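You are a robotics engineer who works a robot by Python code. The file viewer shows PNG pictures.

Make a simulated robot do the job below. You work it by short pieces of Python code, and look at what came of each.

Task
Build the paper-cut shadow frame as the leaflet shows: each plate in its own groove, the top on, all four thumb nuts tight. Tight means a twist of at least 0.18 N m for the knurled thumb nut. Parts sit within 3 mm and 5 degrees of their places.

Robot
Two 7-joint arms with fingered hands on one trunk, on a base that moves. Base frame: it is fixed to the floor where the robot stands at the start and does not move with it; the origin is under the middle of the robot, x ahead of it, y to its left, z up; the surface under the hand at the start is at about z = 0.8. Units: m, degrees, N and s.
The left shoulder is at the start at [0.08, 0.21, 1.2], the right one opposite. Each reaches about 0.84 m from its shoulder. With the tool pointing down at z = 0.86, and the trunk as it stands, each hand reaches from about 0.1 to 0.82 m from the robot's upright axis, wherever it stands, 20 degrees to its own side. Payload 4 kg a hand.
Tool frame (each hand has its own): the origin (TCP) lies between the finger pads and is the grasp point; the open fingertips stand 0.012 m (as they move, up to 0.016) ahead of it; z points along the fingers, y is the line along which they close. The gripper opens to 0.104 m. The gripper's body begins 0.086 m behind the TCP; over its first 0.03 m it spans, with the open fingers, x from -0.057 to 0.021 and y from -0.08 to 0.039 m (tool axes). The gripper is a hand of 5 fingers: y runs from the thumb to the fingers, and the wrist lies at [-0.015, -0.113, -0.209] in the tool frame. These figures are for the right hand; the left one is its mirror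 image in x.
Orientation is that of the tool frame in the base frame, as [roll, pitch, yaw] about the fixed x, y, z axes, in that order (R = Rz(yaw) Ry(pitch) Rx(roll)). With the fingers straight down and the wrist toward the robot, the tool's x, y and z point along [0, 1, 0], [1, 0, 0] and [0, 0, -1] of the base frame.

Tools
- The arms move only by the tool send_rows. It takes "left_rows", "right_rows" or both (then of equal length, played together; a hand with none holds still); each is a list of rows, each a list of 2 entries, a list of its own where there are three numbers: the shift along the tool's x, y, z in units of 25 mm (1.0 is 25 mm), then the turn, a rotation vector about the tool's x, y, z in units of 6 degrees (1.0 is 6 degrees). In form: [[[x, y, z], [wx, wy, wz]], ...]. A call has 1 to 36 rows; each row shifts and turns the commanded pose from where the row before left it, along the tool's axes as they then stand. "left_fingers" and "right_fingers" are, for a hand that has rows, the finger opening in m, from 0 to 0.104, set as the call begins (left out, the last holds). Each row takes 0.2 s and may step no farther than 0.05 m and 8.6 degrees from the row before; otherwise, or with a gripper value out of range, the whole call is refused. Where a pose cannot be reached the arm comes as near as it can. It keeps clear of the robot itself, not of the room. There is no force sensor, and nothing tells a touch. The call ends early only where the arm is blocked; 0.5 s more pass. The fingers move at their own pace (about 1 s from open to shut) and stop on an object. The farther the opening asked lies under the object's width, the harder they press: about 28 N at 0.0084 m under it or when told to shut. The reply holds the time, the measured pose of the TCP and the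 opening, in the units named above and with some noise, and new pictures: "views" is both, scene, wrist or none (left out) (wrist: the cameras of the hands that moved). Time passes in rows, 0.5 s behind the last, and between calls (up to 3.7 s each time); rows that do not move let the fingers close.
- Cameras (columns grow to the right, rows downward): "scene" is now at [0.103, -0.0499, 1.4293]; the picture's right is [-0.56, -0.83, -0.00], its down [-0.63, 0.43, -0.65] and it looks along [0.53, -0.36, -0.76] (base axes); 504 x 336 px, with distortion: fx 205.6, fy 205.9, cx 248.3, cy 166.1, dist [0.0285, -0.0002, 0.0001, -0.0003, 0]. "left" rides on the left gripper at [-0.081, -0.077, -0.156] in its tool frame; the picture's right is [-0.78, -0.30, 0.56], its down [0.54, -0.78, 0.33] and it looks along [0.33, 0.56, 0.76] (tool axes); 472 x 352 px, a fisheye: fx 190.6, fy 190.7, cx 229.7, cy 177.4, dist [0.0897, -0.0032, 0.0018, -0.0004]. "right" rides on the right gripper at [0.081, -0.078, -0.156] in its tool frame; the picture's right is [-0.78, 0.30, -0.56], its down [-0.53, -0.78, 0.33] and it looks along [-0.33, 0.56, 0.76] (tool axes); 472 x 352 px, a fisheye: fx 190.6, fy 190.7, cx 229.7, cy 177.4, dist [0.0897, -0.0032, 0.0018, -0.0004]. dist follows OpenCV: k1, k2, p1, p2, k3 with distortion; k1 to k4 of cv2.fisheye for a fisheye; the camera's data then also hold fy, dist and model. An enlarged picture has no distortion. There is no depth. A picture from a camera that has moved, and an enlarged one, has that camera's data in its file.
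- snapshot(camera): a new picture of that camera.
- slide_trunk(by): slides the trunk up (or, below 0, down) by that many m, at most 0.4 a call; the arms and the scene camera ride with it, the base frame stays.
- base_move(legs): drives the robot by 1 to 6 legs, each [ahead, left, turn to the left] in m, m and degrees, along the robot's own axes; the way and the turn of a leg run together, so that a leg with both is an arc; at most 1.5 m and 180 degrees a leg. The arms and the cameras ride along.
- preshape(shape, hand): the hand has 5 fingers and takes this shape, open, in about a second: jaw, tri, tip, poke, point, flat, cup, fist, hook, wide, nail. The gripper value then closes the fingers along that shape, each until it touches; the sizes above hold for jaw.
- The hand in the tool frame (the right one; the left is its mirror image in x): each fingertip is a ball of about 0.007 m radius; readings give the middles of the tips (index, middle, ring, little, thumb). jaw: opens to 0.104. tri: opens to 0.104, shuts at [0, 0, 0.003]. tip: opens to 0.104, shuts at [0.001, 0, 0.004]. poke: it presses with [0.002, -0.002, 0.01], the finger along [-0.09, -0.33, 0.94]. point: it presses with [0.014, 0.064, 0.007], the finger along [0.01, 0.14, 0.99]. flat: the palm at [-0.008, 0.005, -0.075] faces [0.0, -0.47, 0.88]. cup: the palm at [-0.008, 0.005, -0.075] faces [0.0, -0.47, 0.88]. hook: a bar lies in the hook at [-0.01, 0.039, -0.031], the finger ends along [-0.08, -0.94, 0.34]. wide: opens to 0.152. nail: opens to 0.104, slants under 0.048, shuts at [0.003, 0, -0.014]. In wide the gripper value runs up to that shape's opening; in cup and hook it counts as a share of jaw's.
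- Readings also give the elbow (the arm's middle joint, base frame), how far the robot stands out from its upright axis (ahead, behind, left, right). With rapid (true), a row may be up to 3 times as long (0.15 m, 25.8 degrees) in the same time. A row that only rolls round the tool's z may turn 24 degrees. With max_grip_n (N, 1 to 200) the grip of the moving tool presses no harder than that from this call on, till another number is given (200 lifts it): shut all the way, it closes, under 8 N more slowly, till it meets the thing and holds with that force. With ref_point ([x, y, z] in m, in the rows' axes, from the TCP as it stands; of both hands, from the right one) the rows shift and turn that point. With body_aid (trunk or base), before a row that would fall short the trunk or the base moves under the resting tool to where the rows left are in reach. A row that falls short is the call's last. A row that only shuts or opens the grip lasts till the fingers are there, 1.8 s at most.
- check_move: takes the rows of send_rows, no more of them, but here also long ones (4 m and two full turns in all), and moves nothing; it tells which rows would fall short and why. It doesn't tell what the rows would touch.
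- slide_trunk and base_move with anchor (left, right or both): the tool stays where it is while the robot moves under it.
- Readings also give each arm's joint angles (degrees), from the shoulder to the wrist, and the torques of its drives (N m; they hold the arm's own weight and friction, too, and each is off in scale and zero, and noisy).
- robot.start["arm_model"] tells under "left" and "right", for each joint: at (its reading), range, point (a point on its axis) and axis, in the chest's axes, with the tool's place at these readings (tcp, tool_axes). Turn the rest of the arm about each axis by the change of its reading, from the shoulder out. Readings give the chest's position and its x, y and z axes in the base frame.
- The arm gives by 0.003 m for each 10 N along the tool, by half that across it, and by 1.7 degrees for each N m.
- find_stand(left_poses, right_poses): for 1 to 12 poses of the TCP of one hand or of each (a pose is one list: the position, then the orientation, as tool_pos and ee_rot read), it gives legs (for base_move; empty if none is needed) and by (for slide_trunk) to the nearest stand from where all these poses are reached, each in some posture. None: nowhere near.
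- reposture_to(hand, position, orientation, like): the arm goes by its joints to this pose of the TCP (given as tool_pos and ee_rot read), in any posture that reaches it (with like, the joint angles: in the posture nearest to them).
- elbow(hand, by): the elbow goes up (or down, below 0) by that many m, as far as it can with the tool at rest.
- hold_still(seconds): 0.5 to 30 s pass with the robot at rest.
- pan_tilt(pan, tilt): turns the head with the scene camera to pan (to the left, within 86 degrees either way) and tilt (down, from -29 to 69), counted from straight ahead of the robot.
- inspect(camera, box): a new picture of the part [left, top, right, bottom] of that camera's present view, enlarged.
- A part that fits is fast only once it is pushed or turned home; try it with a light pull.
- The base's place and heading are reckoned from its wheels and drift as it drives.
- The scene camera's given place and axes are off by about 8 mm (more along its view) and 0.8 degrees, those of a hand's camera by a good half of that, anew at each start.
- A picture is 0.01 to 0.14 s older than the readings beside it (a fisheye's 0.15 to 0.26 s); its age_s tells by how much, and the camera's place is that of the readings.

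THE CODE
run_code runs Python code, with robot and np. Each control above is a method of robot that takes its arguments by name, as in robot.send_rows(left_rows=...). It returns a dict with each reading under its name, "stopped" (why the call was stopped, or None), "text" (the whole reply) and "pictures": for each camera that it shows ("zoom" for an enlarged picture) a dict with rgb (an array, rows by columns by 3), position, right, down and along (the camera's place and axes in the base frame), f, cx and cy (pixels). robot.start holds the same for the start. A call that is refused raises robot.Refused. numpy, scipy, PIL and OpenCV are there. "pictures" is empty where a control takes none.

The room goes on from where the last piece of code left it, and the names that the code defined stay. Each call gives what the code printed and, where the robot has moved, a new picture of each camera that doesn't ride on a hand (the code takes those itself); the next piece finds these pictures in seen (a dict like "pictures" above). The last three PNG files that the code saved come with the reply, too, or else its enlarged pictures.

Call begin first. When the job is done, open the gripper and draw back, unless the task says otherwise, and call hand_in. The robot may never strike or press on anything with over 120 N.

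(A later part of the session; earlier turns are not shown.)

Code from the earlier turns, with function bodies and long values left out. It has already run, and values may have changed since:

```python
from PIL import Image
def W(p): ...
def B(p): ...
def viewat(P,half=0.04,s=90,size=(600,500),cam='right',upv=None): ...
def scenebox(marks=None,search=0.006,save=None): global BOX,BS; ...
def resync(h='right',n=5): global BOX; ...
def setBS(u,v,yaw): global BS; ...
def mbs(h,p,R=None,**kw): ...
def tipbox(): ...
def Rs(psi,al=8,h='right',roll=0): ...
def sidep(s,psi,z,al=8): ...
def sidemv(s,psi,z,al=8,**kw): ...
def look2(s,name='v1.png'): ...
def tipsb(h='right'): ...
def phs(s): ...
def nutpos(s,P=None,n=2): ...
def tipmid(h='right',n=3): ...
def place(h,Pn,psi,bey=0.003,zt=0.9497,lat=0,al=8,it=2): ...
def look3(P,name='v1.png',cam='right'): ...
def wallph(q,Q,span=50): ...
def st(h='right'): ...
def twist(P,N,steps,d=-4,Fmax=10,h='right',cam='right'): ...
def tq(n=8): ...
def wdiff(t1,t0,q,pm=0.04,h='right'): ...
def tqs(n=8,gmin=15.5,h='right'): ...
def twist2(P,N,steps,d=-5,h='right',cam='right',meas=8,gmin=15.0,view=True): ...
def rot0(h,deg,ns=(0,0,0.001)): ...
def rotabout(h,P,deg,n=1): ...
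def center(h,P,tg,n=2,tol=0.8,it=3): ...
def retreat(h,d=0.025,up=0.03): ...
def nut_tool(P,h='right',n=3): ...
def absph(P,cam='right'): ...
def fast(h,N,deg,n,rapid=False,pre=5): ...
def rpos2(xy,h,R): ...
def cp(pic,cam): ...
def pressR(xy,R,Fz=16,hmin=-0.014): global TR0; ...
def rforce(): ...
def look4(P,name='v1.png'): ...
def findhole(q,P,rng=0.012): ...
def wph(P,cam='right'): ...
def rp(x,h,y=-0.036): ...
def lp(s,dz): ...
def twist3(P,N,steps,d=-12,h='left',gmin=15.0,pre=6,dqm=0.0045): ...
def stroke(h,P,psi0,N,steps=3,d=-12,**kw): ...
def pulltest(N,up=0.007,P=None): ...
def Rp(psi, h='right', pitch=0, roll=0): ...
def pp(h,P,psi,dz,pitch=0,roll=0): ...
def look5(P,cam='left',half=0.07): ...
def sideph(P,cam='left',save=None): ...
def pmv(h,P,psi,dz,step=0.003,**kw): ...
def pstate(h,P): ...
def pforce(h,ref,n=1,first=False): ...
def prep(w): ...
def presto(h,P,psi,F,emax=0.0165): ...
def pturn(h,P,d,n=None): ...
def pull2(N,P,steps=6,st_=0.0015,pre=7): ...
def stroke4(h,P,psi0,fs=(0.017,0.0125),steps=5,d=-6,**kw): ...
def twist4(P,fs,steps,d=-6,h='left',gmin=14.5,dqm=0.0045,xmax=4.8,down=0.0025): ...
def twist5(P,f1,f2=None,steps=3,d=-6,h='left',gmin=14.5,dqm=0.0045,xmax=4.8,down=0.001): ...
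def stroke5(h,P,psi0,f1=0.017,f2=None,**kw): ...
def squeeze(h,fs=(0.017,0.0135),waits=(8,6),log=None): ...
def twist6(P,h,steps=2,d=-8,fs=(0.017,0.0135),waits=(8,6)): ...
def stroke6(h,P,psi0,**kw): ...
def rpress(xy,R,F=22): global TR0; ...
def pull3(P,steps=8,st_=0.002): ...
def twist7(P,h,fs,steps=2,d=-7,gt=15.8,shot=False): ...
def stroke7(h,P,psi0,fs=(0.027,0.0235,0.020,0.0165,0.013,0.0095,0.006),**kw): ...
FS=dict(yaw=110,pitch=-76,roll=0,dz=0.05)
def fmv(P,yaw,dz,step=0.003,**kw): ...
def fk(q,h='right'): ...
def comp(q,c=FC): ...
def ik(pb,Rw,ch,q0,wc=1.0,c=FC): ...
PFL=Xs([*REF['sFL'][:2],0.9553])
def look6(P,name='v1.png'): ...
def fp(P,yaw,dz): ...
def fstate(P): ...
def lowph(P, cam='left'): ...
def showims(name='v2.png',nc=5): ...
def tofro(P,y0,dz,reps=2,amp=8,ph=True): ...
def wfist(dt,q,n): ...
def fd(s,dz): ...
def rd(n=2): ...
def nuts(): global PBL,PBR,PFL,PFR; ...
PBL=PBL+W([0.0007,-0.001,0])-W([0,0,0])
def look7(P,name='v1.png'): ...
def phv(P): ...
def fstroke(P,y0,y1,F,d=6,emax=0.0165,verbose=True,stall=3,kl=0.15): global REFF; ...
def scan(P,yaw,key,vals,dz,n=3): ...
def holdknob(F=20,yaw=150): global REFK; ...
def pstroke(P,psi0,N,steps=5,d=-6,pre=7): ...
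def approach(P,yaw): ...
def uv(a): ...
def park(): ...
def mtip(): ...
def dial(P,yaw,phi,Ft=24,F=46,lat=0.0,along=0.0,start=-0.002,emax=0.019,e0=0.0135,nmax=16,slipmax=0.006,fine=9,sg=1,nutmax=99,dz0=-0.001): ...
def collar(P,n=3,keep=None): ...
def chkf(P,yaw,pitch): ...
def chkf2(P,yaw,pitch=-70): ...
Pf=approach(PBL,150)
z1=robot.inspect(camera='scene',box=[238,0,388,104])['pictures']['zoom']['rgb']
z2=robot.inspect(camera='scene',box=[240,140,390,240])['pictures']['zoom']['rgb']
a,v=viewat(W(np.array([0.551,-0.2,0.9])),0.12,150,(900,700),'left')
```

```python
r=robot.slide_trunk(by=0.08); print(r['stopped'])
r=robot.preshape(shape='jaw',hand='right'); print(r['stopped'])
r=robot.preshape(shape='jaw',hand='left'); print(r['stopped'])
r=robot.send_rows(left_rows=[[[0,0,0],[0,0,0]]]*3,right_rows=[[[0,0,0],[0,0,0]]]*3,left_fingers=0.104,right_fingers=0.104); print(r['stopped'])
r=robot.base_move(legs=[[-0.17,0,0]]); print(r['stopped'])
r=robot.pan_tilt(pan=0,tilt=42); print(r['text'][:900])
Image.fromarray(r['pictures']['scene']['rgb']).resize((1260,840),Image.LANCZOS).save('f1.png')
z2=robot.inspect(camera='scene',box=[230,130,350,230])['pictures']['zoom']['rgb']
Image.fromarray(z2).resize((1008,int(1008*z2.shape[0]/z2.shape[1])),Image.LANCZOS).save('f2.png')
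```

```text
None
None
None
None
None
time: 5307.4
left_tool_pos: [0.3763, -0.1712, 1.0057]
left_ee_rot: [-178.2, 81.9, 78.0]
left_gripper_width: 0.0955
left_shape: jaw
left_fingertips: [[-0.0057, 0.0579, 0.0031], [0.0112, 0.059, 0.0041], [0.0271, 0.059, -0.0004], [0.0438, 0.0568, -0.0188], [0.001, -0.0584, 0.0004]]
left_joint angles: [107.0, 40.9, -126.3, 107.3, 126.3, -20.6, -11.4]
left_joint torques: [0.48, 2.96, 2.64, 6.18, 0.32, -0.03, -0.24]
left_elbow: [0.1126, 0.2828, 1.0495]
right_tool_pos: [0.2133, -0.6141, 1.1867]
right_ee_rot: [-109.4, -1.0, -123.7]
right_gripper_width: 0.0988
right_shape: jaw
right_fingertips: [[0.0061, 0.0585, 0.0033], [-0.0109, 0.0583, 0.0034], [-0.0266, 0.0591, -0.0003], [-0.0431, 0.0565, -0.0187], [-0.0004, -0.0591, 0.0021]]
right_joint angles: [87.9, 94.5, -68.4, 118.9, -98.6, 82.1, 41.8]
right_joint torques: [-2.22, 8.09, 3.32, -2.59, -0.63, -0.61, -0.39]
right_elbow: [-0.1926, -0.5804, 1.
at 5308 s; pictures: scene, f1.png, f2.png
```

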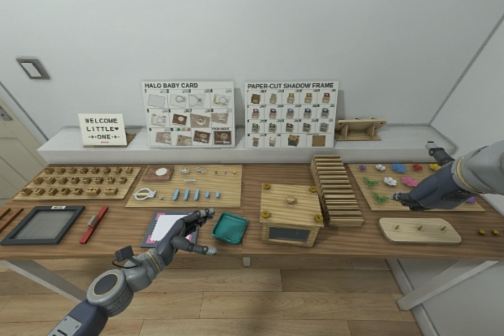

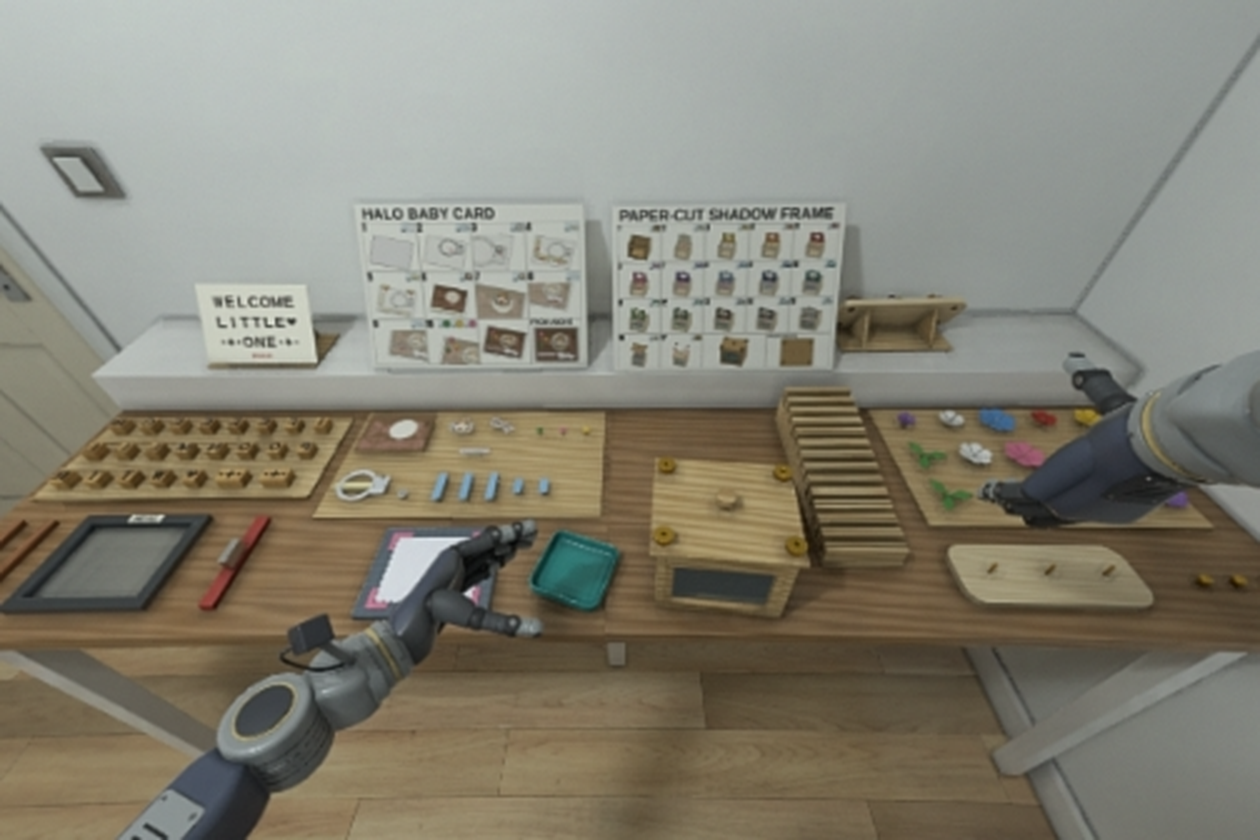

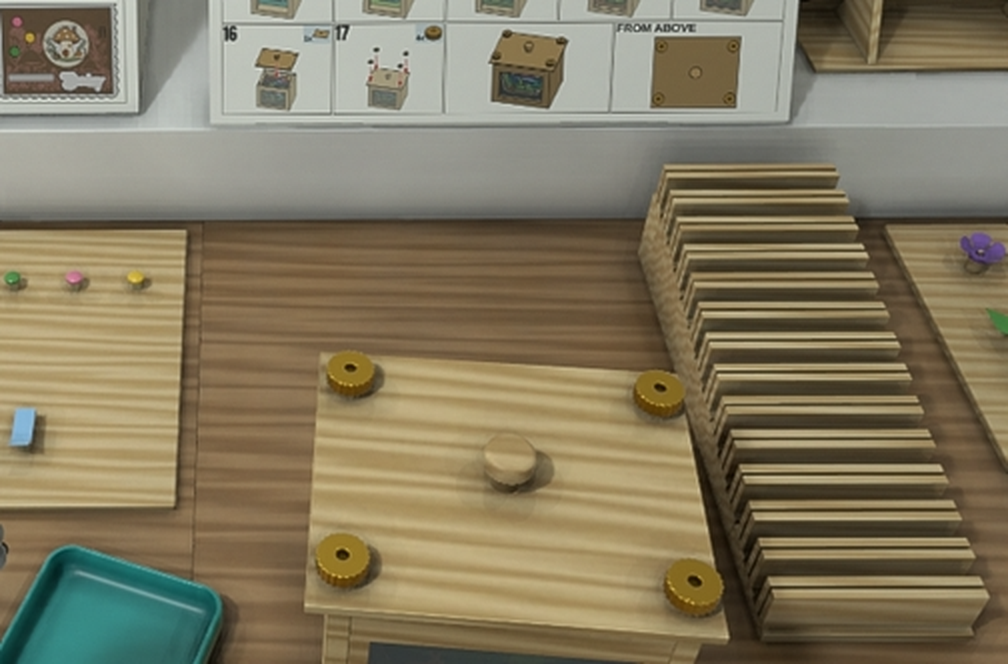

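```python
s0=robot.start['pictures']['scene']['rgb']
Image.fromarray(s0).resize((1260,840),Image.LANCZOS).save('f1.png')
z2=robot.inspect(camera='scene',box=[252,205,330,257])['pictures']['zoom']['rgb']
Image.fromarray((255*(z2/255.)**0.7).astype(np.uint8)).resize((1008,int(1008*z2.shape[0]/z2.shape[1])),Image.LANCZOS).save('f2.png')
```

```text
at 5310 s; pictures: f1.png, f2.png
```

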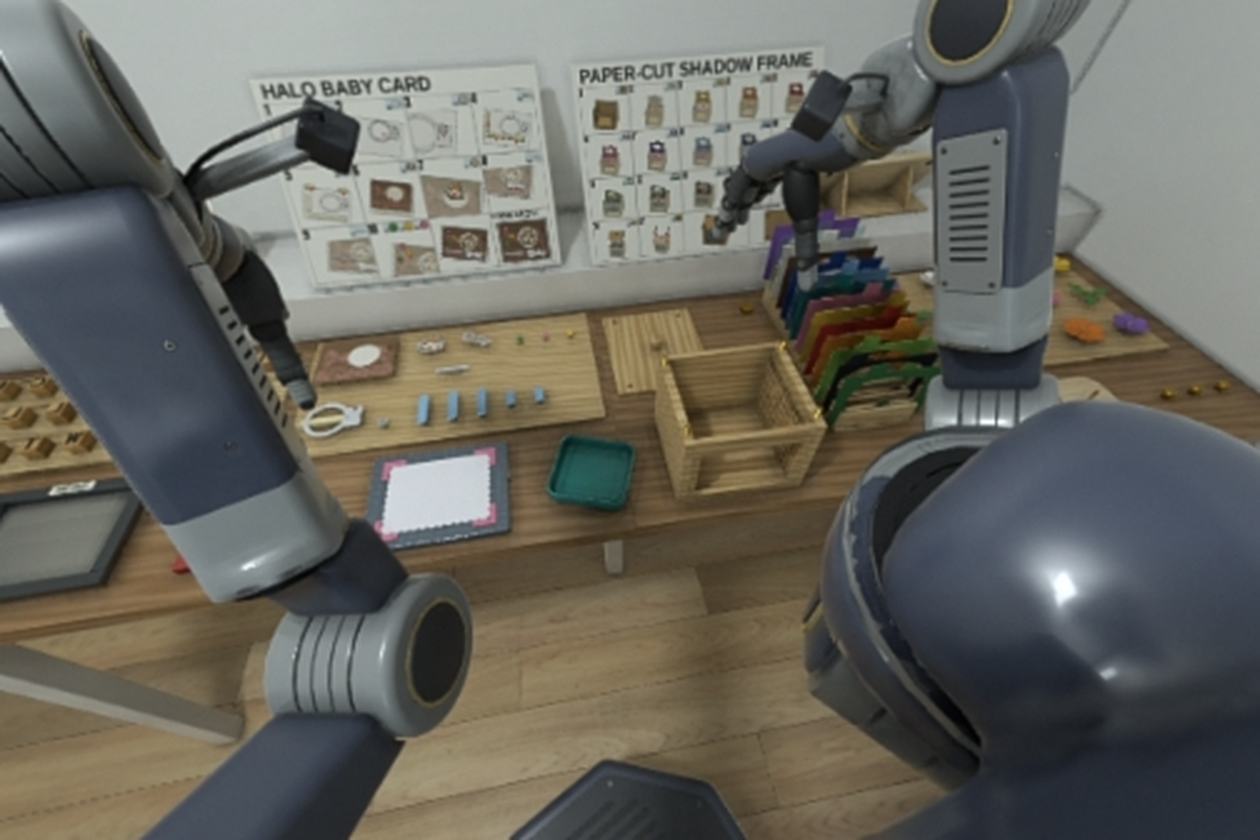

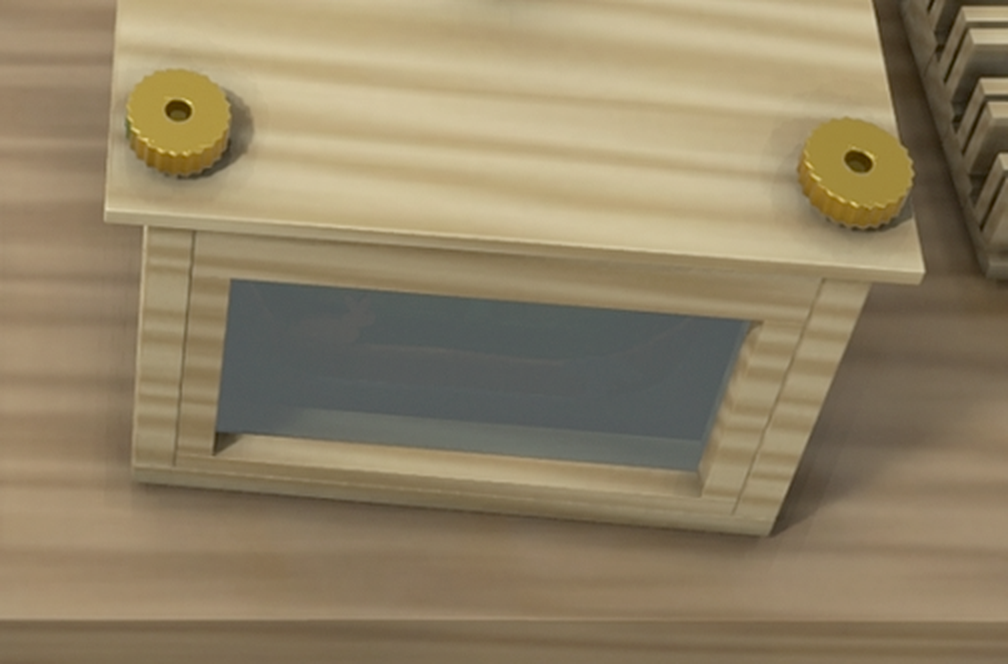

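Request:
hand_in()

```text
Handed in.
```

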